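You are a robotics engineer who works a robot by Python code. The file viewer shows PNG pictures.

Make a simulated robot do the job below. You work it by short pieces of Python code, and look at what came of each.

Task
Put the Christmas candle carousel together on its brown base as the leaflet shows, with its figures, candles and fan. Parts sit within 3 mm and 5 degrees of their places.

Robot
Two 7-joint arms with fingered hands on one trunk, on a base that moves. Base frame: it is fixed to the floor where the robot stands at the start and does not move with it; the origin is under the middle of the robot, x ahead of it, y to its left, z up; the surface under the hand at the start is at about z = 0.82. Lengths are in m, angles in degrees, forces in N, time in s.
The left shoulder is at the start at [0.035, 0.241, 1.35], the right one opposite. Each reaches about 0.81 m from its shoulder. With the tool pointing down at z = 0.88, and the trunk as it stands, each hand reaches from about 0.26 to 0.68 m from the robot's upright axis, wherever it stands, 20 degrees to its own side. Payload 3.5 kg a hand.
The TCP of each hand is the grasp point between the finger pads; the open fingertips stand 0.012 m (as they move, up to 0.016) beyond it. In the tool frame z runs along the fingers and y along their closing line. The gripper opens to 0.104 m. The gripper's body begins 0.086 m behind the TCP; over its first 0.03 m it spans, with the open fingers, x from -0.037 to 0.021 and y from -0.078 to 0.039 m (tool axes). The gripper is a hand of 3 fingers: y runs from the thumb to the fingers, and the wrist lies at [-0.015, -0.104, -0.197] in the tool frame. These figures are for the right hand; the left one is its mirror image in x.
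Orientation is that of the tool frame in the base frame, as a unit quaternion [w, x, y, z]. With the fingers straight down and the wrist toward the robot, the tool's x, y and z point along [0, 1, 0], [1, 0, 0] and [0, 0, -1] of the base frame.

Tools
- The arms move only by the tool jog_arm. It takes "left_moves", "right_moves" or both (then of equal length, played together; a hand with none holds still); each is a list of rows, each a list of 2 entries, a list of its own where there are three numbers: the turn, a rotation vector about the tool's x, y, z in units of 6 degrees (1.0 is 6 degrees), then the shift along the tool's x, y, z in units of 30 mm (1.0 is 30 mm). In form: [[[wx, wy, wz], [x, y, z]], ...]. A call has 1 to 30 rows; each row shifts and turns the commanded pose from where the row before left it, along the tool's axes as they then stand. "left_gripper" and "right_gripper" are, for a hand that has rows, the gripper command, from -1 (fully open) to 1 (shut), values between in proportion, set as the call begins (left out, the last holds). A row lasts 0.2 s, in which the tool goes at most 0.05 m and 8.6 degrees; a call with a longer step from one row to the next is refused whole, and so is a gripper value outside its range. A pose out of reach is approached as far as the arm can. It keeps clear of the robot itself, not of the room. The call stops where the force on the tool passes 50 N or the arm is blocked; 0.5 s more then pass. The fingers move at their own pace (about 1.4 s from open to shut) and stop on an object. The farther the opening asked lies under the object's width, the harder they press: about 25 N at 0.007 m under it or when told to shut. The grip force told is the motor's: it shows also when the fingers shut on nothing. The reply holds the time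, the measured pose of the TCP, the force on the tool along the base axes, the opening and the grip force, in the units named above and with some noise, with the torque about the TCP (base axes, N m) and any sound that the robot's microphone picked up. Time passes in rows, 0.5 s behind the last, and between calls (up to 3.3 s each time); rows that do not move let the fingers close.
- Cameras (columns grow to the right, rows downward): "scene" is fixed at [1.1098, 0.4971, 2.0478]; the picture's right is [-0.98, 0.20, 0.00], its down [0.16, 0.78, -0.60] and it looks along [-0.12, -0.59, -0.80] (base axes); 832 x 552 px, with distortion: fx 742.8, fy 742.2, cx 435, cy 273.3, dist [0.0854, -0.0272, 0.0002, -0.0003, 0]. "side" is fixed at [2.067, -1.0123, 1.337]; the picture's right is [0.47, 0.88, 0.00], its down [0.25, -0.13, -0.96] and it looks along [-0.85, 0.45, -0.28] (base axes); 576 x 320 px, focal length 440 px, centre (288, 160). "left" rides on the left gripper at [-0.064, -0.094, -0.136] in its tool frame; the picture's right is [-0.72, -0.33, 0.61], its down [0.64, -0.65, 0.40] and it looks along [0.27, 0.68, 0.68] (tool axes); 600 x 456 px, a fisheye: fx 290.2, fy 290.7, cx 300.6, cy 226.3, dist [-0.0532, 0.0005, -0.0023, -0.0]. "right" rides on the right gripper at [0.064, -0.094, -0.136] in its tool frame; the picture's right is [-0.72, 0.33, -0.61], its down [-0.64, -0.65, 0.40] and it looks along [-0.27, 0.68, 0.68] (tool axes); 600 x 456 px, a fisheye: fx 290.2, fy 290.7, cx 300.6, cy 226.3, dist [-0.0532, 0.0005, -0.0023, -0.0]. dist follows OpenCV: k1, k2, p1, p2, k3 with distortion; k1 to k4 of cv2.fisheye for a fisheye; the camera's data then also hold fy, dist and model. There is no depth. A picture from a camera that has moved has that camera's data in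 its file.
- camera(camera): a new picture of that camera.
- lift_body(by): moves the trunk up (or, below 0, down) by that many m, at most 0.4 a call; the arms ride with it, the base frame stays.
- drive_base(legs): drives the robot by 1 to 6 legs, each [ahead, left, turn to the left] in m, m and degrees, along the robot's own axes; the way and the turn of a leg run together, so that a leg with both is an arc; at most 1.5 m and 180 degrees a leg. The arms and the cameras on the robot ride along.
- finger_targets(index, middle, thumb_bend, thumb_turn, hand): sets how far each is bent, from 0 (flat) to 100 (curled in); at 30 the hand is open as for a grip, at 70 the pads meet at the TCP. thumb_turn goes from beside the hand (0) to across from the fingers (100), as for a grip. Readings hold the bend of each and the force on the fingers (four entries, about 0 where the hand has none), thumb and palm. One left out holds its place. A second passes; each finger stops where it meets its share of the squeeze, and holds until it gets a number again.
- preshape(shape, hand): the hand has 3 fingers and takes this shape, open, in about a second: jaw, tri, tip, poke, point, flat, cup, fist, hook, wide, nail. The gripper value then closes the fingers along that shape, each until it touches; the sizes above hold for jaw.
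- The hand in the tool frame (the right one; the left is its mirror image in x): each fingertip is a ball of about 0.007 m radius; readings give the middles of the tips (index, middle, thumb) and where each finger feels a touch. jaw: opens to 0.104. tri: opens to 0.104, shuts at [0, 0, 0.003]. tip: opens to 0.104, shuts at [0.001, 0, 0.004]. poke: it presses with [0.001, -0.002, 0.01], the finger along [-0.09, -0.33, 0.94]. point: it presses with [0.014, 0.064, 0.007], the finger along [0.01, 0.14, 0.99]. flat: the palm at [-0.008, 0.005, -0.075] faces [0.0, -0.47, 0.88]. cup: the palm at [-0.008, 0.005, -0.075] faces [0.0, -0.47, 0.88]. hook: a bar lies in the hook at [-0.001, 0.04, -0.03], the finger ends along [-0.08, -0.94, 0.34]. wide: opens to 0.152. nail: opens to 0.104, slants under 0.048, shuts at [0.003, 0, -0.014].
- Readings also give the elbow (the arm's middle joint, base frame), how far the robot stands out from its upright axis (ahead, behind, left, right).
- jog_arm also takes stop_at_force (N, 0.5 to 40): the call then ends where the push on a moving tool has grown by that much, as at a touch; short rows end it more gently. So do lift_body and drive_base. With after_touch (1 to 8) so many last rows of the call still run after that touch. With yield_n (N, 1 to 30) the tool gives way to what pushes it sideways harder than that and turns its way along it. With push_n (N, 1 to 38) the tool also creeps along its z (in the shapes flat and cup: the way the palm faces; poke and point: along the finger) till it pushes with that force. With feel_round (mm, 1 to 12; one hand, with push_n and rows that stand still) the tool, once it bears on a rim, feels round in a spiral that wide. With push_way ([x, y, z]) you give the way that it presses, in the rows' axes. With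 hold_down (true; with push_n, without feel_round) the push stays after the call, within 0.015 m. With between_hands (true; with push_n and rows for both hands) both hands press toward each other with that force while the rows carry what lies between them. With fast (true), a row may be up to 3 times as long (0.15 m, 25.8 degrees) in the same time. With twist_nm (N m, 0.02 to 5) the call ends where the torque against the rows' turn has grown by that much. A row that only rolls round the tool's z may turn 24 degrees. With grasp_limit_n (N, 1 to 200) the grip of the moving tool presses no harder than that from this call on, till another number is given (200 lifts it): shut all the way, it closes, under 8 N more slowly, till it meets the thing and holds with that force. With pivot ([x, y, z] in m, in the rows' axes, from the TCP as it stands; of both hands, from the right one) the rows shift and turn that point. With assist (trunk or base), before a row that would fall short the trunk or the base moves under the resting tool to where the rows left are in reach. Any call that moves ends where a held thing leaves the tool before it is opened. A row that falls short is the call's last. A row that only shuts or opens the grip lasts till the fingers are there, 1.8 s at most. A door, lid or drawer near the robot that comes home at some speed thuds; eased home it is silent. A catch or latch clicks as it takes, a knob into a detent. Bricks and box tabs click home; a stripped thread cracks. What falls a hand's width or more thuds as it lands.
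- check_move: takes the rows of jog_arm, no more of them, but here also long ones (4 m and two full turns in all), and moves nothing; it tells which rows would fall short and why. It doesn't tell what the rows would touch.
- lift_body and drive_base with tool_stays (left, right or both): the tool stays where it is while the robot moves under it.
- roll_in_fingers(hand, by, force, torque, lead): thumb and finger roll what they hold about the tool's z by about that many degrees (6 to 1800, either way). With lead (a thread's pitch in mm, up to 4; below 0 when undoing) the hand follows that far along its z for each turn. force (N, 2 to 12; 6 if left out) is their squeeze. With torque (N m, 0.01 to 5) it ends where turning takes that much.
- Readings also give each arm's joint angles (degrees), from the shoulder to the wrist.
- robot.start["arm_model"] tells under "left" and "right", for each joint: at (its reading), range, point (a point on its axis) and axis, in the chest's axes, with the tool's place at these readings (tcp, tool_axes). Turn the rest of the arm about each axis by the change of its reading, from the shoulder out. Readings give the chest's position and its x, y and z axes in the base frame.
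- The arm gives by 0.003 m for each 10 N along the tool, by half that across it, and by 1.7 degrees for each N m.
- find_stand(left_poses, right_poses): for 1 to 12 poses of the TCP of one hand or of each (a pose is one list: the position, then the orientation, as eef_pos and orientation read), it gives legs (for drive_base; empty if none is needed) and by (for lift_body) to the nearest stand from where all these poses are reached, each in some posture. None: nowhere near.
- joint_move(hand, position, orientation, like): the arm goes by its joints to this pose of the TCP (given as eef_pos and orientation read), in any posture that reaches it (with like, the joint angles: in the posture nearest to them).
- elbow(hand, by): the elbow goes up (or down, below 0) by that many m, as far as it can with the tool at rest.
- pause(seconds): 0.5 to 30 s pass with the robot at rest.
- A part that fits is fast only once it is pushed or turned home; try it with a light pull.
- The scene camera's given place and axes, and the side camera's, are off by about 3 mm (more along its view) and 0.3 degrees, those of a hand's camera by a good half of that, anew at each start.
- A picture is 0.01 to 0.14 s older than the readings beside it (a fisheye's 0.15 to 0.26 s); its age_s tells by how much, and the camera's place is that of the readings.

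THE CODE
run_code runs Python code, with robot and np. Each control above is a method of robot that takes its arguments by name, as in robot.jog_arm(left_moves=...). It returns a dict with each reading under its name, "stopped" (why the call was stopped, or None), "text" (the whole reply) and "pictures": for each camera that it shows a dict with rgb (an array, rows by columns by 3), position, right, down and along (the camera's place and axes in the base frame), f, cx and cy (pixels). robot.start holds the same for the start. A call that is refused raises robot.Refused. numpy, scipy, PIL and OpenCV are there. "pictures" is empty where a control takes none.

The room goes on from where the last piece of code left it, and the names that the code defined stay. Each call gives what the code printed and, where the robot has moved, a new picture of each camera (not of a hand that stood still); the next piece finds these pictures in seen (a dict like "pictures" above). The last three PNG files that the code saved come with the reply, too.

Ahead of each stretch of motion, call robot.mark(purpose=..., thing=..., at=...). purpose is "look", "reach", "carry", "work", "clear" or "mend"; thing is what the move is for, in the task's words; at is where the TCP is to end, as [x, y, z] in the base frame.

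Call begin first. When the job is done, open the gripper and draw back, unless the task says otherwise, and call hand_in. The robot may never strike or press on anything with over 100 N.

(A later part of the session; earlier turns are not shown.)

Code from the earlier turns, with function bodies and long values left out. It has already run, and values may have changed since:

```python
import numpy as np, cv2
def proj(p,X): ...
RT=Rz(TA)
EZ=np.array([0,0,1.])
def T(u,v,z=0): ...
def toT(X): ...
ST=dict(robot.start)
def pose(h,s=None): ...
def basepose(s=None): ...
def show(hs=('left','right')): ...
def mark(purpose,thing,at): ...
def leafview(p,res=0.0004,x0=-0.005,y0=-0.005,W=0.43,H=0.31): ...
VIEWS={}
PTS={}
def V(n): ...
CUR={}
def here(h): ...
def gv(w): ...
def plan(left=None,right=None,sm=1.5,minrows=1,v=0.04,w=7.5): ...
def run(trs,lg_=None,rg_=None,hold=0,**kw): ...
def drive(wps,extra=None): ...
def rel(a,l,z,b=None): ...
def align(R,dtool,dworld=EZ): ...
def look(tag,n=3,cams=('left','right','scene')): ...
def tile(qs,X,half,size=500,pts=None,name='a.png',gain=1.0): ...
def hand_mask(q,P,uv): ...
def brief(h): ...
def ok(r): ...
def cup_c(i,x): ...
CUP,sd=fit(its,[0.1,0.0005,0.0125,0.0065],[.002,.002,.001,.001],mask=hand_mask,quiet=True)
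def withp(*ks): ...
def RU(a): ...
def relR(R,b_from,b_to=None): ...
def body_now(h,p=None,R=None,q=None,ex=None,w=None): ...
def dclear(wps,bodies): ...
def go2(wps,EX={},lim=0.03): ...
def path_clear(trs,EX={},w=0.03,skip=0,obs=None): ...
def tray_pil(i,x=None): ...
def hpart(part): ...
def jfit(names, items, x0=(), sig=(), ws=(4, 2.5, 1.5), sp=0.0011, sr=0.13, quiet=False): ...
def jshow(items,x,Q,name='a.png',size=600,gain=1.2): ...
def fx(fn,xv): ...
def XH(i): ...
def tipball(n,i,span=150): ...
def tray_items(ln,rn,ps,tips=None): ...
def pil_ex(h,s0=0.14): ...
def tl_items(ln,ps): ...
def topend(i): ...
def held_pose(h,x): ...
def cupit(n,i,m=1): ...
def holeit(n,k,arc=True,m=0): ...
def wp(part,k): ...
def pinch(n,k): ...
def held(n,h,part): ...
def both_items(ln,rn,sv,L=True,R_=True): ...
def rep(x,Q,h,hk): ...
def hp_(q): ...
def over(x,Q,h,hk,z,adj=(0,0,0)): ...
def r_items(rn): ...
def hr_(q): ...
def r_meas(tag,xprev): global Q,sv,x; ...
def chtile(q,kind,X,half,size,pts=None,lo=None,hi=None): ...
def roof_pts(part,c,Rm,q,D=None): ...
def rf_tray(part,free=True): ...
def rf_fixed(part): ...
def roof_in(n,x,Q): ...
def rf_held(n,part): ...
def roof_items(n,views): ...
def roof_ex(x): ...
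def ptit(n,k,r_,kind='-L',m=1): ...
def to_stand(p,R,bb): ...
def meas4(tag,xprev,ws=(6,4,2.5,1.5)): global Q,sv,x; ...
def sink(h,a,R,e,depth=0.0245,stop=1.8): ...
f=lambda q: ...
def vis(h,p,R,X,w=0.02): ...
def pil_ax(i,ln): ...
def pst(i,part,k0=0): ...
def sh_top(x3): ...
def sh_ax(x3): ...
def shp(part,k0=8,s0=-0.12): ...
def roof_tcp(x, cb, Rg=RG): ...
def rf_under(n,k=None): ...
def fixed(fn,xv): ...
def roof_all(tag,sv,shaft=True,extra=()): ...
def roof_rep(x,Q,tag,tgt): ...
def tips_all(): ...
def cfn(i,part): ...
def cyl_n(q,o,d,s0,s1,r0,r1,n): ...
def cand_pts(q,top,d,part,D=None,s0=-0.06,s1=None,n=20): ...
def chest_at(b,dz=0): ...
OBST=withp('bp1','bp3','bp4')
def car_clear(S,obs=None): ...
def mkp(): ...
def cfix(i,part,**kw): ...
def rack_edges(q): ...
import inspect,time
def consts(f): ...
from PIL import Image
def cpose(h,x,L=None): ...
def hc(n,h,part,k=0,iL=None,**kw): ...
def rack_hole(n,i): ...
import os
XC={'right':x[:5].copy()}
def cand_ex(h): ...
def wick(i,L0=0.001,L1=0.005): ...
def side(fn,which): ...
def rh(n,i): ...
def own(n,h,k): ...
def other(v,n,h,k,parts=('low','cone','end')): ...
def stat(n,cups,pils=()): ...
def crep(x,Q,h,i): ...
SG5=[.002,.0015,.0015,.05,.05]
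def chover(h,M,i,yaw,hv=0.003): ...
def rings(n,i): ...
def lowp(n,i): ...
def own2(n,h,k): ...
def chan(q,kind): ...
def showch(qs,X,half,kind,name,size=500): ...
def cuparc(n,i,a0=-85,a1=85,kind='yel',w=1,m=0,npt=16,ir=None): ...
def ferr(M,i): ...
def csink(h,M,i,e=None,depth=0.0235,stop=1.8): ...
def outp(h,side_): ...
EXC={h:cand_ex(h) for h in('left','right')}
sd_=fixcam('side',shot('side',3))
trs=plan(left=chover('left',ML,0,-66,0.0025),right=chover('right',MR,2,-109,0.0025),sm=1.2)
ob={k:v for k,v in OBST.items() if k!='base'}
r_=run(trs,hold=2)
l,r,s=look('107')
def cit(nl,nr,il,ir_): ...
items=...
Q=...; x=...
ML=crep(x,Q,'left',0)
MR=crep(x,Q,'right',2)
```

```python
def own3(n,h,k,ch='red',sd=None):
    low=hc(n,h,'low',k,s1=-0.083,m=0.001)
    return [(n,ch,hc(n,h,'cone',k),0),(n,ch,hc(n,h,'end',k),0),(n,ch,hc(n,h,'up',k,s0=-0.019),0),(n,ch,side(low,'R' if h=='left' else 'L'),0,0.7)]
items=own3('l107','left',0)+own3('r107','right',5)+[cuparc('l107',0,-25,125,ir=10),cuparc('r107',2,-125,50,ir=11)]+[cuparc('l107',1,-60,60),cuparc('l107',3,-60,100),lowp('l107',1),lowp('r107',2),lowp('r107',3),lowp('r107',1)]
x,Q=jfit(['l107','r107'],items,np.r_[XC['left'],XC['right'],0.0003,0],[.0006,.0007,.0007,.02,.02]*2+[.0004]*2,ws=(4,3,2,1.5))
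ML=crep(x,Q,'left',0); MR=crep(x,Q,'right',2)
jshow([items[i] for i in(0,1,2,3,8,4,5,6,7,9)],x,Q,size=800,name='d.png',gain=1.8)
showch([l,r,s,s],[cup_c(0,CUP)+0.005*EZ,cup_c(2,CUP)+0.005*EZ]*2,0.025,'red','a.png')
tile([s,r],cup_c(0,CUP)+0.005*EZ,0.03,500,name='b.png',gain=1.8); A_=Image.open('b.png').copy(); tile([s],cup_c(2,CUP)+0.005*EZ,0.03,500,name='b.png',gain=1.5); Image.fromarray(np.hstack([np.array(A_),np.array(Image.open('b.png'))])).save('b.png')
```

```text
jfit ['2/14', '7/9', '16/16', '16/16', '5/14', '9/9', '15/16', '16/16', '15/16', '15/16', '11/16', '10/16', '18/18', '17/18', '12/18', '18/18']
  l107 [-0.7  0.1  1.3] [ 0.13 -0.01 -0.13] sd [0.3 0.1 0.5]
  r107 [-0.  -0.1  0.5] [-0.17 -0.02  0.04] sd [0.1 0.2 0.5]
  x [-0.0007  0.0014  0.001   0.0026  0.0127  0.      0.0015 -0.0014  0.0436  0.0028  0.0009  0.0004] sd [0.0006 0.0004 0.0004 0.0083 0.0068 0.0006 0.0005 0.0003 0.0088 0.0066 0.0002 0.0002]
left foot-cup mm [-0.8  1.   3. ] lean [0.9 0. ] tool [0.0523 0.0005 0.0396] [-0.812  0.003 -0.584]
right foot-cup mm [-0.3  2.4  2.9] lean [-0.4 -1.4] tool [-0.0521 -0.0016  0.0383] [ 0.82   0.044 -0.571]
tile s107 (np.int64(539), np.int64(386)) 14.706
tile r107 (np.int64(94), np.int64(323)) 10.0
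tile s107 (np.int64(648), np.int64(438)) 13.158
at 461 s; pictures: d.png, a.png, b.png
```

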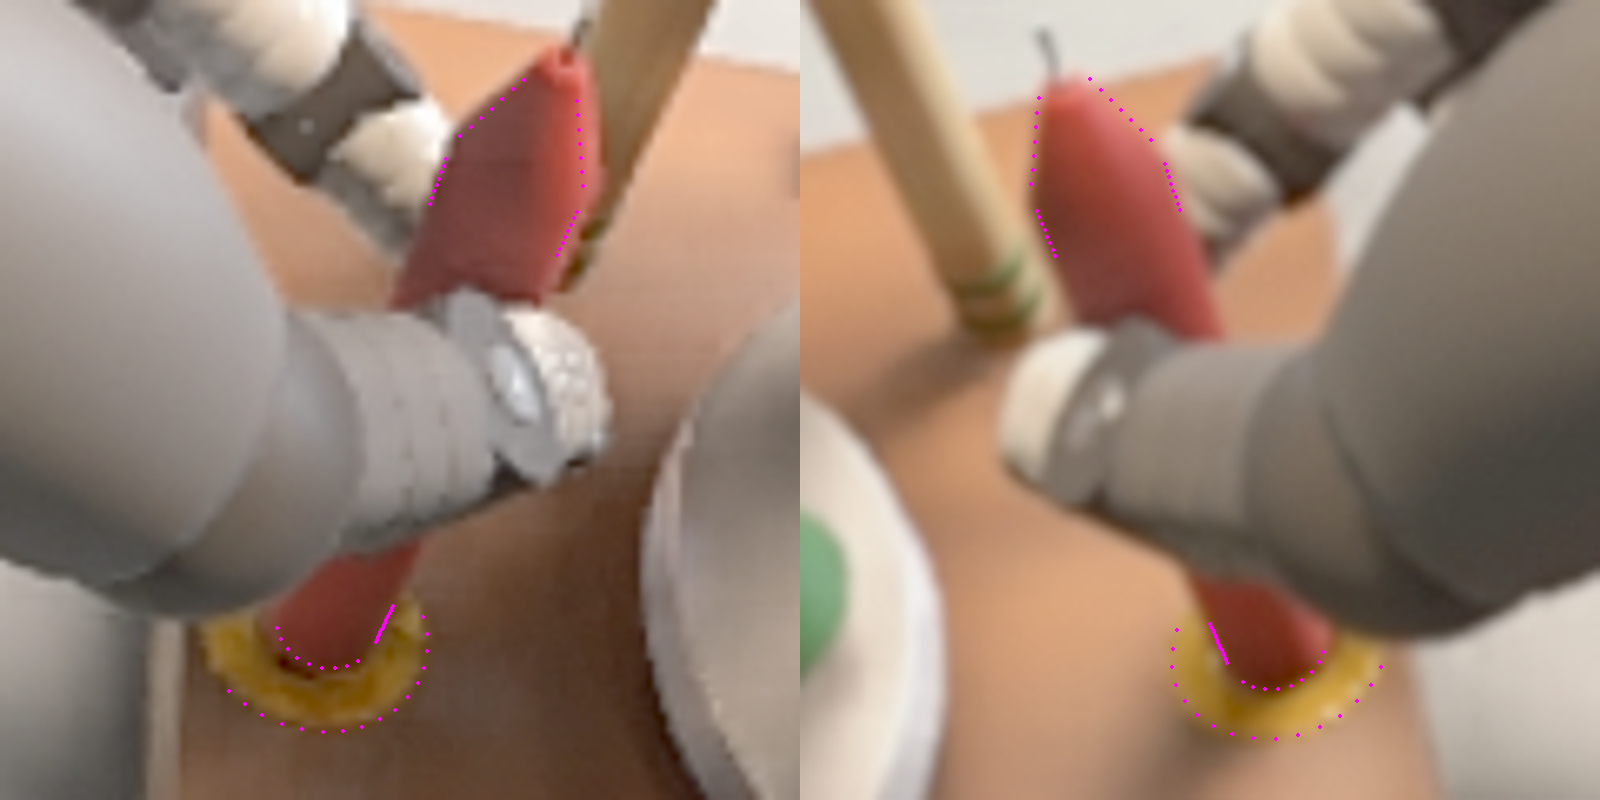

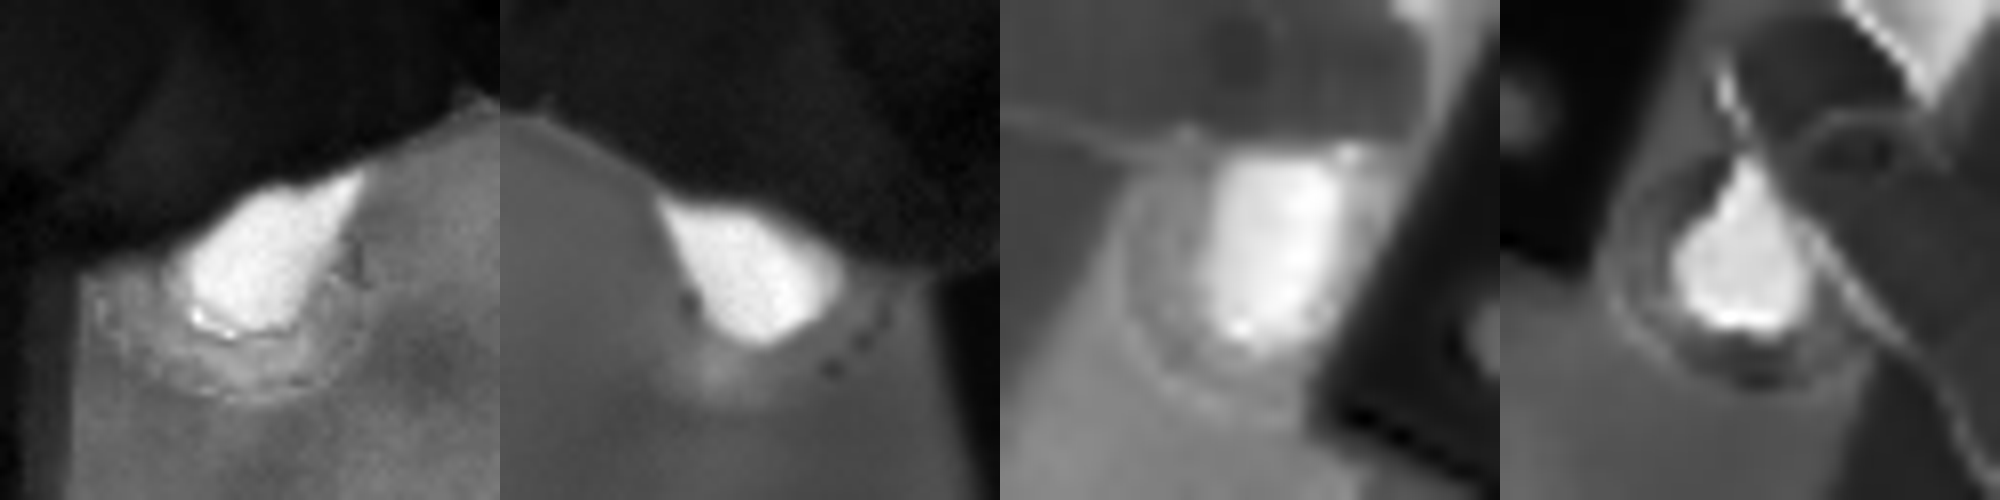

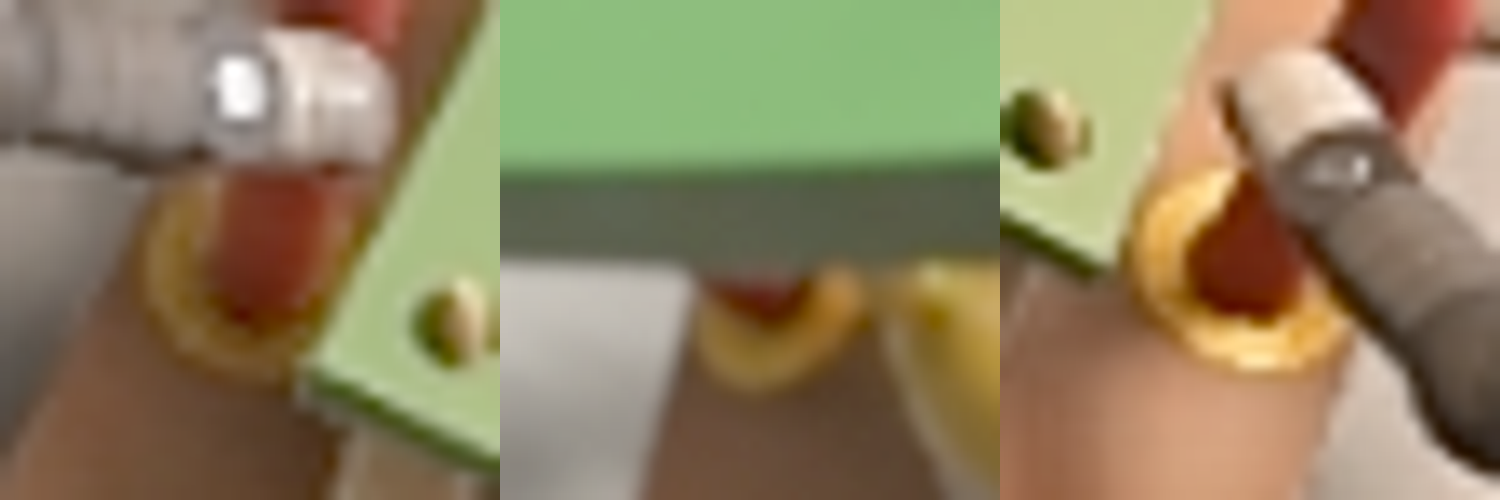

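```python
XC['left']=x[:5].copy(); XC['right']=x[5:10].copy()
def cwps(h,M,e,depth=0.0215):
    a,R,ot,dt_=M; c=a+R@ot-RT@np.array(e); CUR[h]=(a,R); Ru=align(R,dt_)
    return [(c+0.001*EZ-R@ot,R,0.0009),(c-0.003*EZ-R@ot,R,0.001),(c-0.012*EZ-Ru@ot,Ru,0.003),(c-depth*EZ-Ru@ot,Ru,0.003)]
eL=(-0.0003,0.0007,0.0028); eR=(-0.0003,0.002,0.0027)
P0={h:pose(h)[0] for h in('left','right')}
trs=plan(left=cwps('left',ML,eL),right=cwps('right',MR,eR),sm=0.7)
mark('carry','candles',trs['left'][-1][0])
r_=run(trs,hold=1,stop_at_force=1.8)
for h in P0: brief(h); print(((pose(h)[0]-P0[h])@RT*1000).round(1))
l,r,s=look('108')
tile([l,s],cup_c(0,CUP)+0.015*EZ,0.04,500,name='a.png',gain=1.5); tile([r,s],cup_c(2,CUP)+0.015*EZ,0.04,500,name='b.png',gain=1.5)
```

```text
left miss mm [ 2.3  0.7 -0.9] deg [-0.  -0.2  0.3]
right miss mm [-1.5  0.3  0. ] deg [-0.1 -0.1  0.2]
left w 0.0107 g 11.9 ff [9.4, 0.1, 0.0, 0.1, 9.5, 0.0] tips [[-0.0016, 0.0123, 0.003], [0.0083, -0.0026, -0.0585], [0.0004, -0.0114, 0.0027]] touch [[-0.0001, 0.0079, 0.0032], None, [-0.0002, -0.006, 0.0032]] F [-0.3 -0.4  0.4]
[  1.3  -0.  -24. ]
right w 0.0112 g 5.2 ff [4.3, 0.0, 0.0, 0.0, 4.3, 0.1] tips [[0.0005, 0.0117, 0.0032], [-0.0087, -0.0028, -0.0577], [0.0006, -0.0118, 0.0026]] touch [[0.0005, 0.0082, 0.0028], None, [-0.0001, -0.0064, 0.0022]] F [-0.4  0.5  0. ]
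[ -1.6  -1.  -23.6]
tile l108 (np.int64(249), np.int64(252)) 4.464
tile s108 (np.int64(534), np.int64(377)) 10.87
tile r108 (np.int64(242), np.int64(247)) 4.386
tile s108 (np.int64(642), np.int64(428)) 9.615
at 465 s; pictures: scene, right, left, side, a.png, b.png
```

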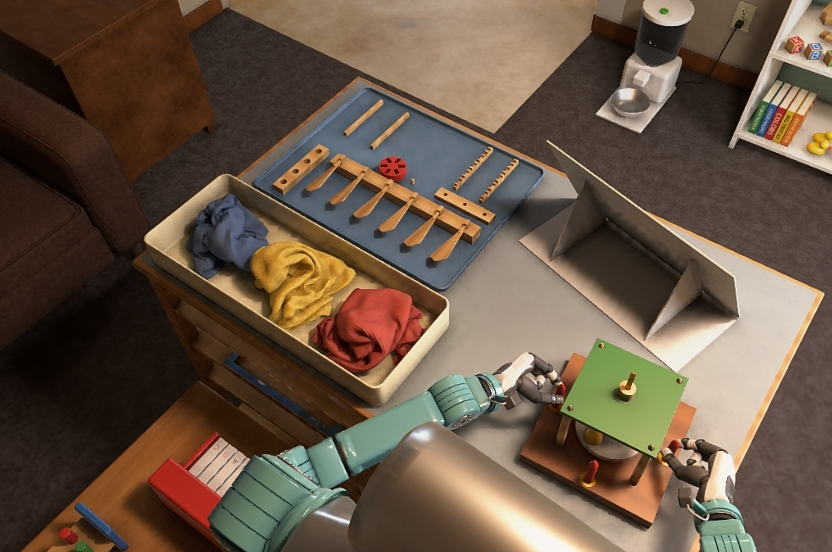

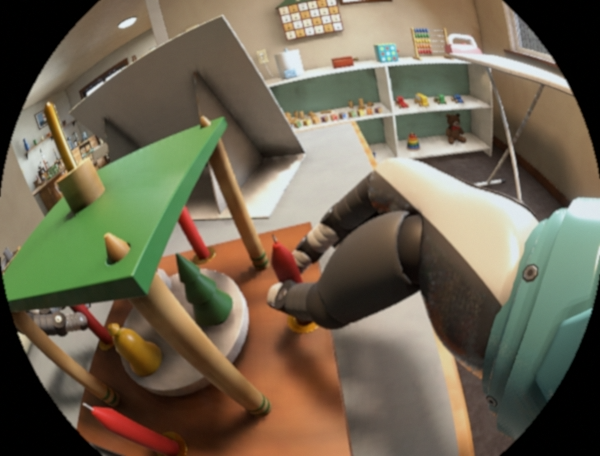

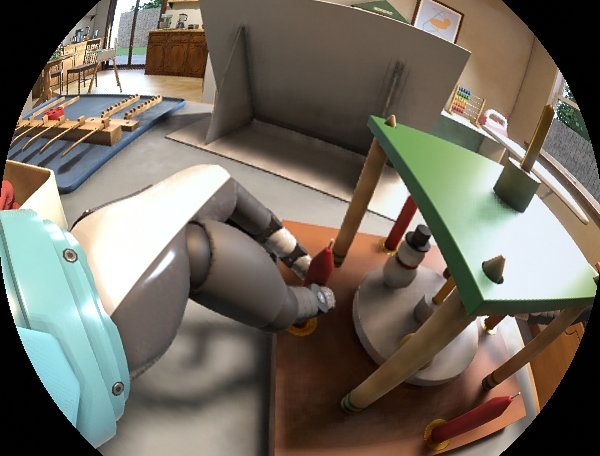

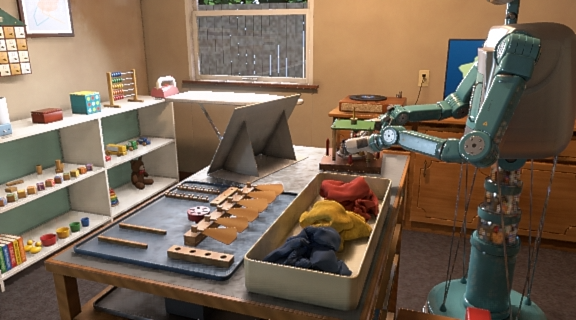

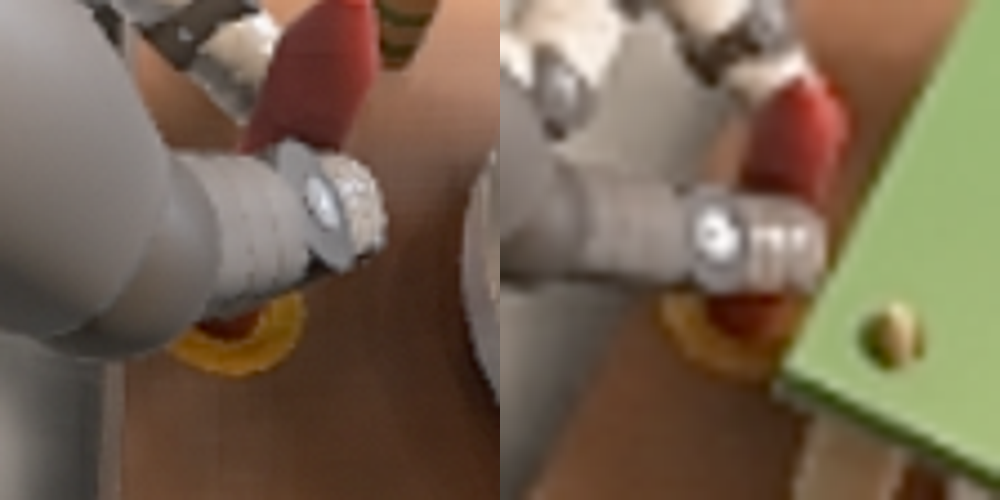

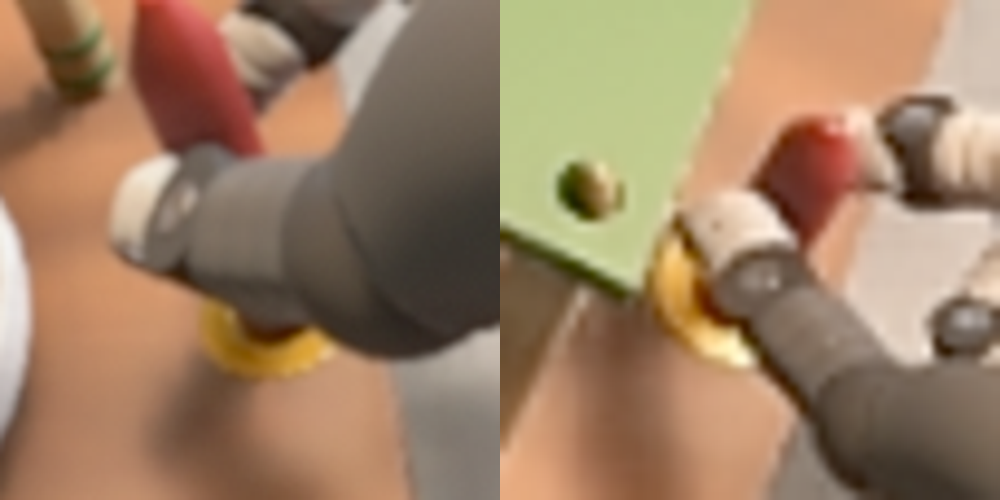

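```python
P0={h:pose(h)[0] for h in('left','right')}
mark('work','candles',P0['left']-0.003*EZ)
r_=run(plan(**{h:[(here(h)[0]-0.0035*EZ,here(h)[1],0.0009)] for h in P0},sm=0.3),hold=2,stop_at_force=4)
for h in P0: brief(h); print(((pose(h)[0]-P0[h])@RT*1000).round(1))
Fz=[np.array(ST.get(h+'_mean force',ST[h+'_ft_force']))[2] for h in P0]; print(Fz)
if min(Fz)>1.5:
    mark('clear','candles',rel(0.39,0.17,0.96))
    r_=run({h:[here(h),here(h)] for h in P0},lg_=gv(0.028),rg_=gv(0.028)); brief('left'); brief('right')
    for i,nm in((0,'cd1'),(2,'cd3')): OBST[nm]=(toT(cup_c(i,CUP))[:2],0.0062,0.928)
```

```text
left miss mm [-0.7  0.3  2.8] deg [-0.1  0.1 -0.1]
right miss mm [ 0.7 -0.3  0.8] deg [-0.   0.1  0. ]
STOPPED stopped in row 6 (left hand): the force on the tool changed by as much as was asked; the c
left w 0.0112 g 12.2 ff [10.4, 0.0, 0.1, 0.0, 10.6, 0.1] tips [[-0.0016, 0.0123, 0.003], [0.0083, -0.0026, -0.0585], [-0.0007, -0.0115, 0.003]] touch [[-0.0016, 0.0079, 0.0033], None, [-0.0002, -0.0046, 0.0021]] F [ 0.4 -0.6  1.2]
[-1.3 -0.4 -0.5]
right w 0.0111 g 11.8 ff [10.4, 0.0, 0.0, 0.0, 10.4, 0.1] tips [[0.0005, 0.0117, 0.0032], [-0.0079, -0.0027, -0.0589], [0.0001, -0.0115, 0.0027]] touch [[0.0005, 0.0073, 0.0038], None, [0.0003, -0.0065, 0.0022]] F [-0.1 -0.   1.1]
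[ 1.2 -0.6 -2.5]
[np.float64(1.2), np.float64(1.1)]
at 466 s; pictures: scene, side
```

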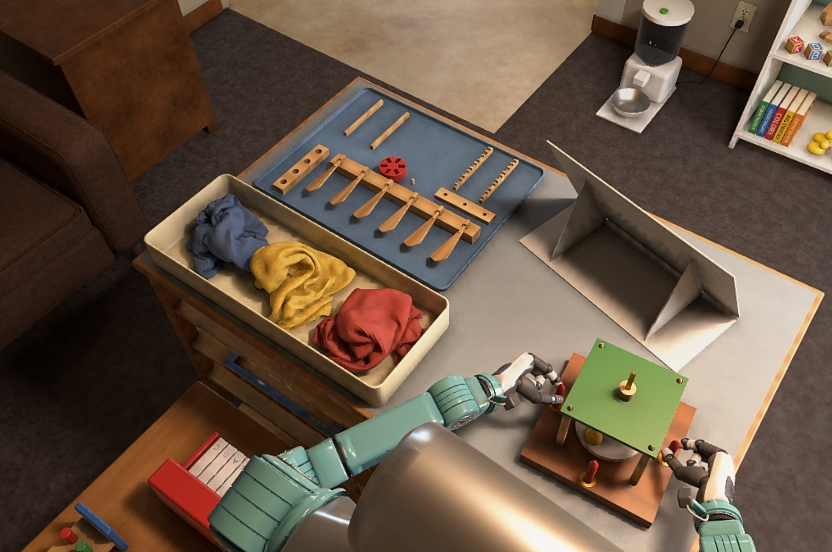

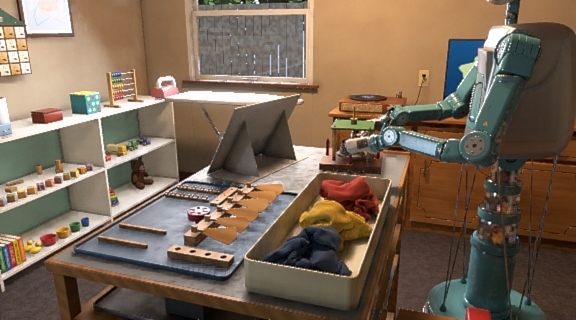

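```python
mark('clear','candles',rel(0.39,0.17,0.96))
r_=run({h:[here(h),here(h)] for h in P0},lg_=gv(0.028),rg_=gv(0.028)); brief('left'); brief('right')
for i,nm in((0,'cd1'),(2,'cd3')): OBST[nm]=(toT(cup_c(i,CUP))[:2],0.0062,0.928)
print([k for k in VIEWS][-60:])
print({k:toT(v).round(4).tolist() for k,v in PTS.items() if k[0]=='h' or k.startswith('bl')})
```

```text
left miss mm [-0.1 -0.1 -0.4] deg [ 0.1  0.1 -0.1]
right miss mm [-0.1 -0.4 -0.3] deg [0. 0. 0.]
left w 0.0274 g 0.1 ff [0.1, 0.0, 0.0, 0.0, 0.0, 0.1] tips [[0.0001, 0.0207, 0.0038], [0.0097, -0.0043, -0.049], [0.0003, -0.0221, 0.0023]] touch None F [-0.2 -0.   0.8]
right w 0.0289 g 0.0 ff [0.0, 0.0, 0.0, 0.0, 0.0, 0.1] tips [[-0.0003, 0.0214, 0.004], [-0.0088, -0.0056, -0.0487], [-0.0001, -0.021, 0.0029]] touch None F [0.2 0.1 0.5]
['l80', 'r80', 'l81', 'r81', 'l82', 'r82', 'l83', 'r83', 'l84', 'r84', 'l85', 'r85', 'l86', 'r86', 'l87', 'r87', 'l88', 'r88', 'l89', 'r89', 'l90', 'r90', 'l91', 'r91', 'l91b', 'r91b', 'l92', 'r92', 'l93', 'r93', 'l94', 'r94', 'l95', 'r95', 'l96', 'r96', 'l97', 'r97', 'l98', 'r98', 'l99', 'r99', 'l100', 'r100', 'l101', 'r101', 'l102', 'r102', 'l103', 'r103', 'l104', 'r104', 'l105', 'r105', 'l106', 'r106', 'l107', 'r107', 'l108', 'r108']
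{'h90': [0.897, 0.2584, 0.8605], 'h30': [0.9147, 0.25, 0.86], 'h330': [0.915, 0.2305, 0.86], 'h270': [0.8989, 0.2197, 0.86], 'h210': [0.8814, 0.2288, 0.8596], 'h150': [0.8804, 0.248, 0.8603]}
at 468 s; pictures: scene, right, left, side
```

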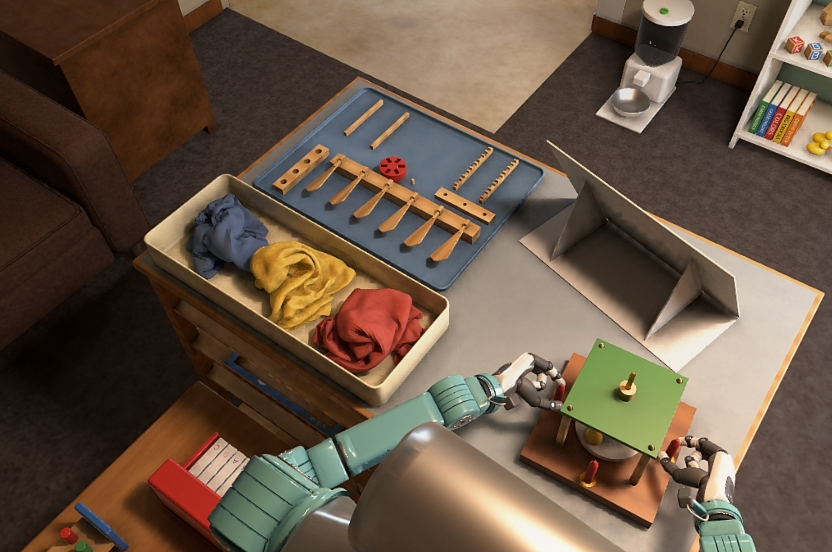

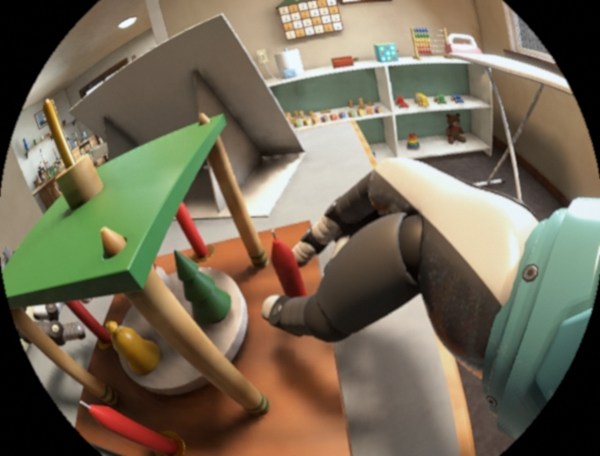

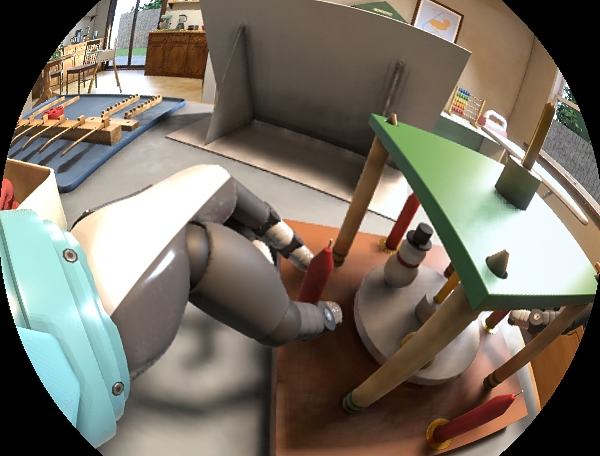

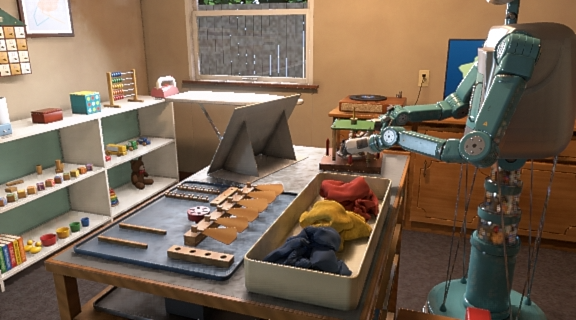

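```python
HB=T(0.898,0.239,0.85)
qs=[V(n) for n in('l102','r101','r105','r91','r92','l101')]
for q,n in zip(qs,('l102','r101','r105','r91','r92','l101')): q['name']=n
tile(qs[:3],HB,0.05,650,name='a.png',gain=1.2)
tile(qs[3:5]+[V('l57')],HB,0.05,650,name='b.png',gain=1.2)
tile([V(n) for n in('r91','r102','l102')],T(1.005,0.31,0.86),0.05,650,name='c.png',gain=1.2)
```

```text
tile l102 (np.int64(181), np.int64(278)) 6.25
tile r101 (np.int64(68), np.int64(289)) 11.607
tile r105 (np.int64(70), np.int64(283)) 11.607
tile r91 (np.int64(59), np.int64(333)) 6.915
tile r92 (np.int64(98), np.int64(358)) 7.738
tile None (np.int64(453), np.int64(111)) 9.559
tile None (np.int64(146), np.int64(239)) 5.508
tile None (np.int64(128), np.int64(320)) 4.924
tile None (np.int64(302), np.int64(248)) 7.386
at 468 s; pictures: a.png, b.png, c.png
```

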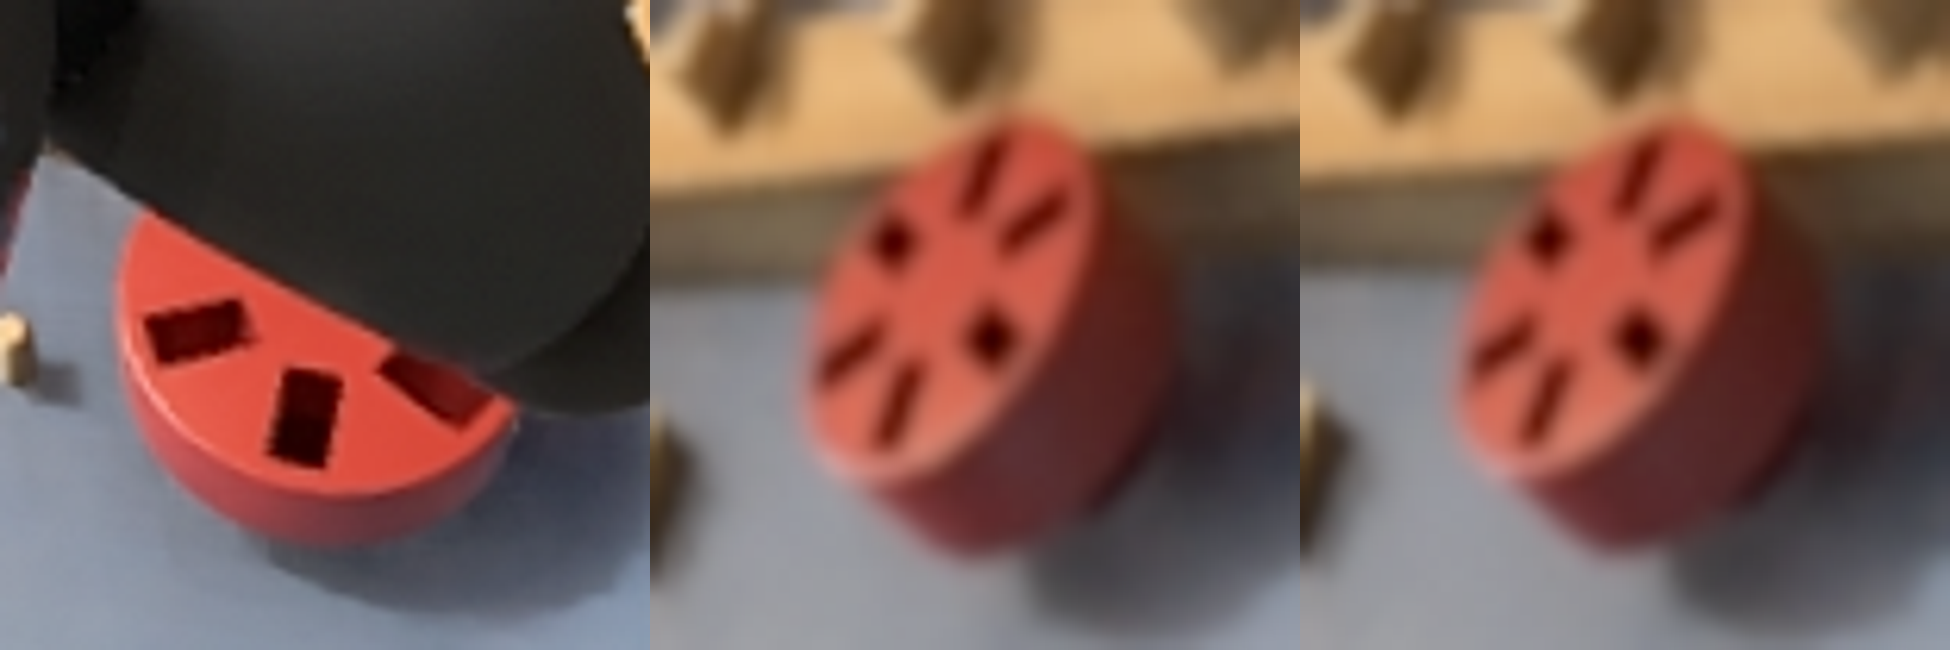

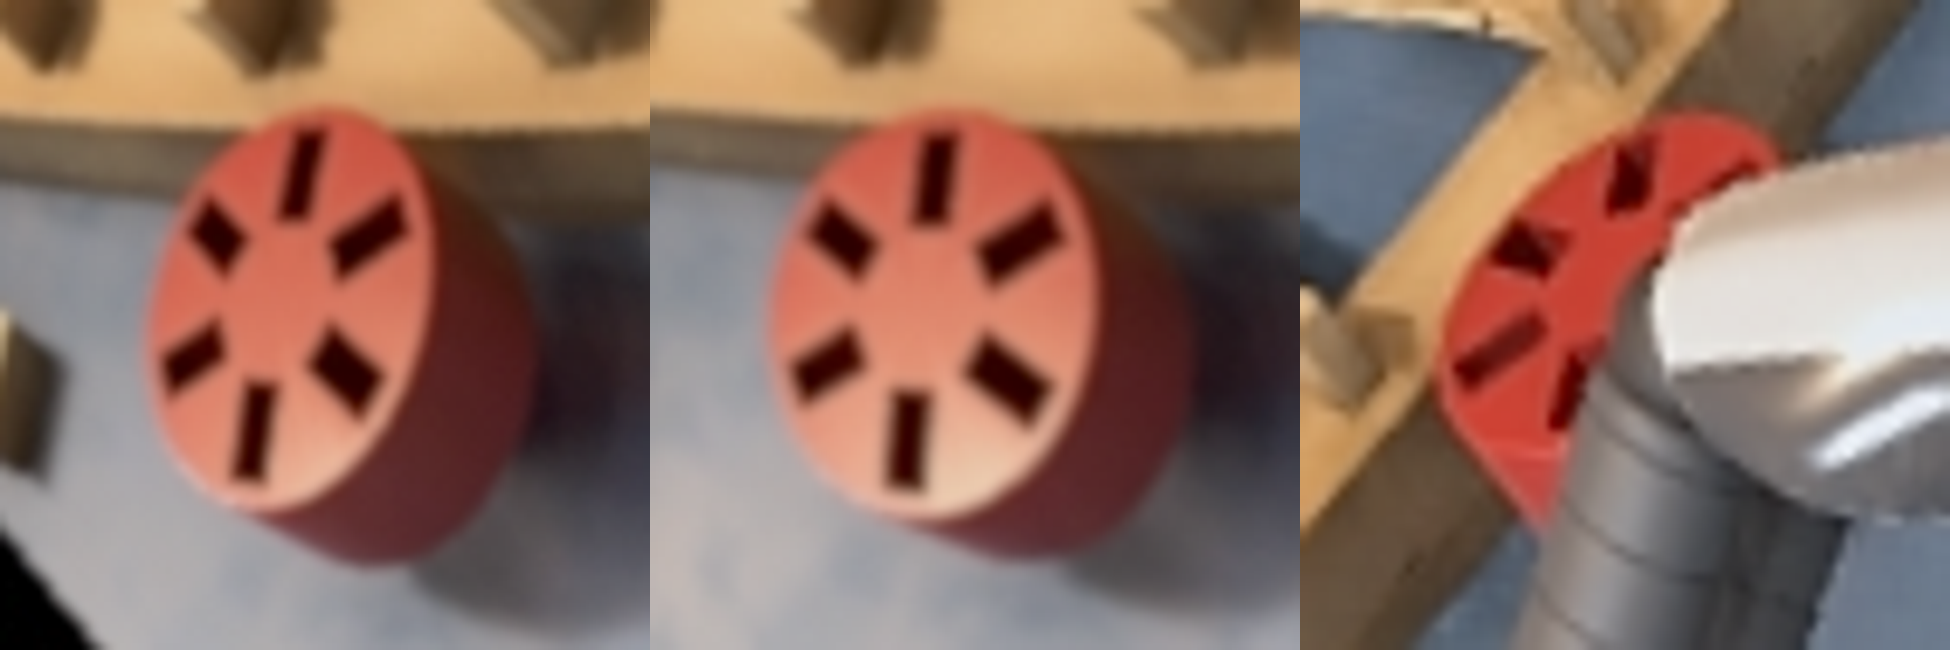

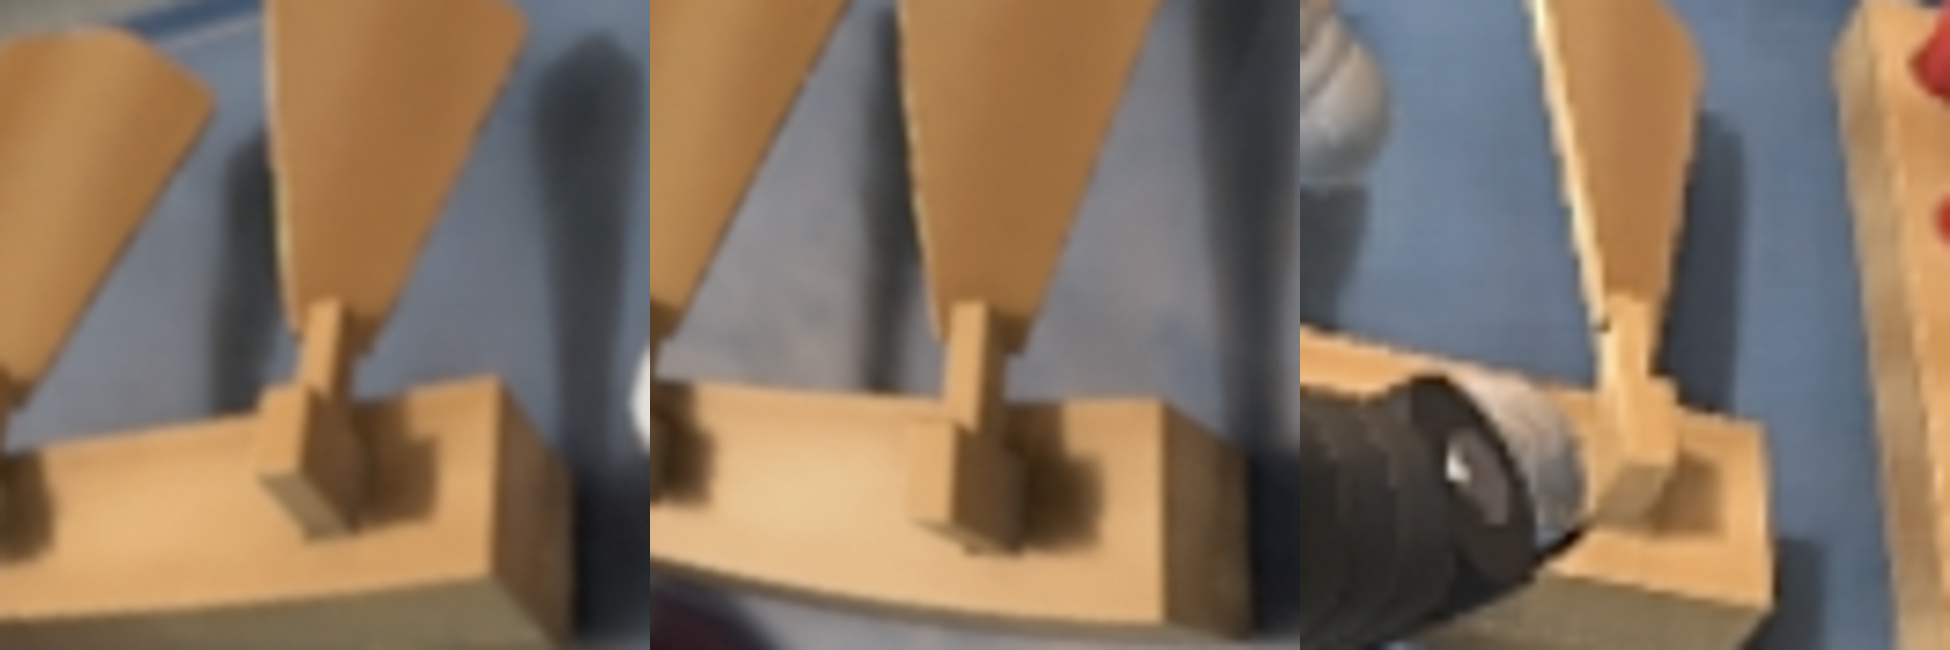

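```python
BU=[1.005-0.068*i for i in range(6)]
rows=[]
for n in VIEWS:
    q=V(n)
    for i,u_ in enumerate(BU):
        X=T(u_,0.29,0.86); uv=proj(q,X); d=np.linalg.norm(X-q['position'])
        v_=(q['position']-X)@RT
        if 20<uv[0]<580 and 20<uv[1]<440 and np.hypot(uv[0]-300,uv[1]-226)<285 and d<0.33 and (X-q['position'])@q['along']>0:
            m=hand_mask(dict(q,tips=VIEWS[n].get('tips',np.array([[0,.02,0],[0,0,-.05],[0,-.02,0]])),hand=VIEWS[n]['cam'],tcp=q.get('tcp',VIEWS[n]['tcp'])),X[None],uv[None])[0] if VIEWS[n]['cam'] in('left','right') else True
            if m: rows.append((n,i,round(d,2),int(np.degrees(np.arctan2(v_[1],v_[0]))),int(np.degrees(np.arcsin(v_[2]/d)))))
from collections import defaultdict
dd=defaultdict(list)
for n,i,d,az,el in rows: dd[n].append((i,d,az,el))
for n in dd: print(n,min(dd[n],key=lambda t:t[1]),len(dd[n]))
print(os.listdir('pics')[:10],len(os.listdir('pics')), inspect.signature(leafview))
```

```text
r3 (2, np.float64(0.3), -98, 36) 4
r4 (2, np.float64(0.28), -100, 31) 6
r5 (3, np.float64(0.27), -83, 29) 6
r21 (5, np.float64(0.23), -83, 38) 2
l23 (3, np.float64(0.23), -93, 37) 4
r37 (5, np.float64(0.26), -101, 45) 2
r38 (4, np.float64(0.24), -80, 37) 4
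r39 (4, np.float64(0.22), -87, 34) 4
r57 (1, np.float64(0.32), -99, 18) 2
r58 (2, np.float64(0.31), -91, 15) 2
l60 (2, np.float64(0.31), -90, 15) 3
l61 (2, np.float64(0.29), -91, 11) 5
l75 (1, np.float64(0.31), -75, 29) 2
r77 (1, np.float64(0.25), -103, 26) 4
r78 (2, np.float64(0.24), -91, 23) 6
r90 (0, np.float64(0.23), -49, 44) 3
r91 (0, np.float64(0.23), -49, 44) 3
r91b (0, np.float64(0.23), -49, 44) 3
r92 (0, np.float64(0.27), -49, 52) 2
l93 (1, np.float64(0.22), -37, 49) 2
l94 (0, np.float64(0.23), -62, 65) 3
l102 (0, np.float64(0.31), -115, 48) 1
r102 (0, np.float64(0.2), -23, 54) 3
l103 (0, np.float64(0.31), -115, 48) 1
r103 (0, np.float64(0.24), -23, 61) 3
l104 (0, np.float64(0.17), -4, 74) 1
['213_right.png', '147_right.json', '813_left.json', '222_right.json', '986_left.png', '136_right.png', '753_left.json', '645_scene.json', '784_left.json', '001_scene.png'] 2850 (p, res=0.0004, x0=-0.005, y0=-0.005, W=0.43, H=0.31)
at 468 s; pictures: none, as the robot has not moved
```

```python
def VN(n): q=V(n); q['name']=n; return q
tile([VN(n) for n in('l93','l94','l104')],T(1.005,0.305,0.86),0.045,650,name='a.png',gain=1.3)
tile([VN('l23'),VN('l61'),VN('r39')],T(0.835,0.30,0.86),0.07,650,name='b.png',gain=1.3)
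tile([VN('l107'),VN('l108'),sd_],T(0.76,0.33,0.86),0.12,650,name='c.png',gain=1.2)
```

```text
tile l93 (np.int64(127), np.int64(243)) 5.078
tile l94 (np.int64(141), np.int64(288)) 6.132
tile l104 (np.int64(82), np.int64(345)) 4.71
tile l23 (np.int64(224), np.int64(82)) 4.012
tile l61 (np.int64(271), np.int64(78)) 5.078
tile r39 (np.int64(363), np.int64(101)) 4.333
tile l107 (np.int64(0), np.int64(80)) 5.702
tile l108 (np.int64(0), np.int64(71)) 5.603
tile None (np.int64(209), np.int64(156)) 8.125
at 468 s; pictures: a.png, b.png, c.png
```

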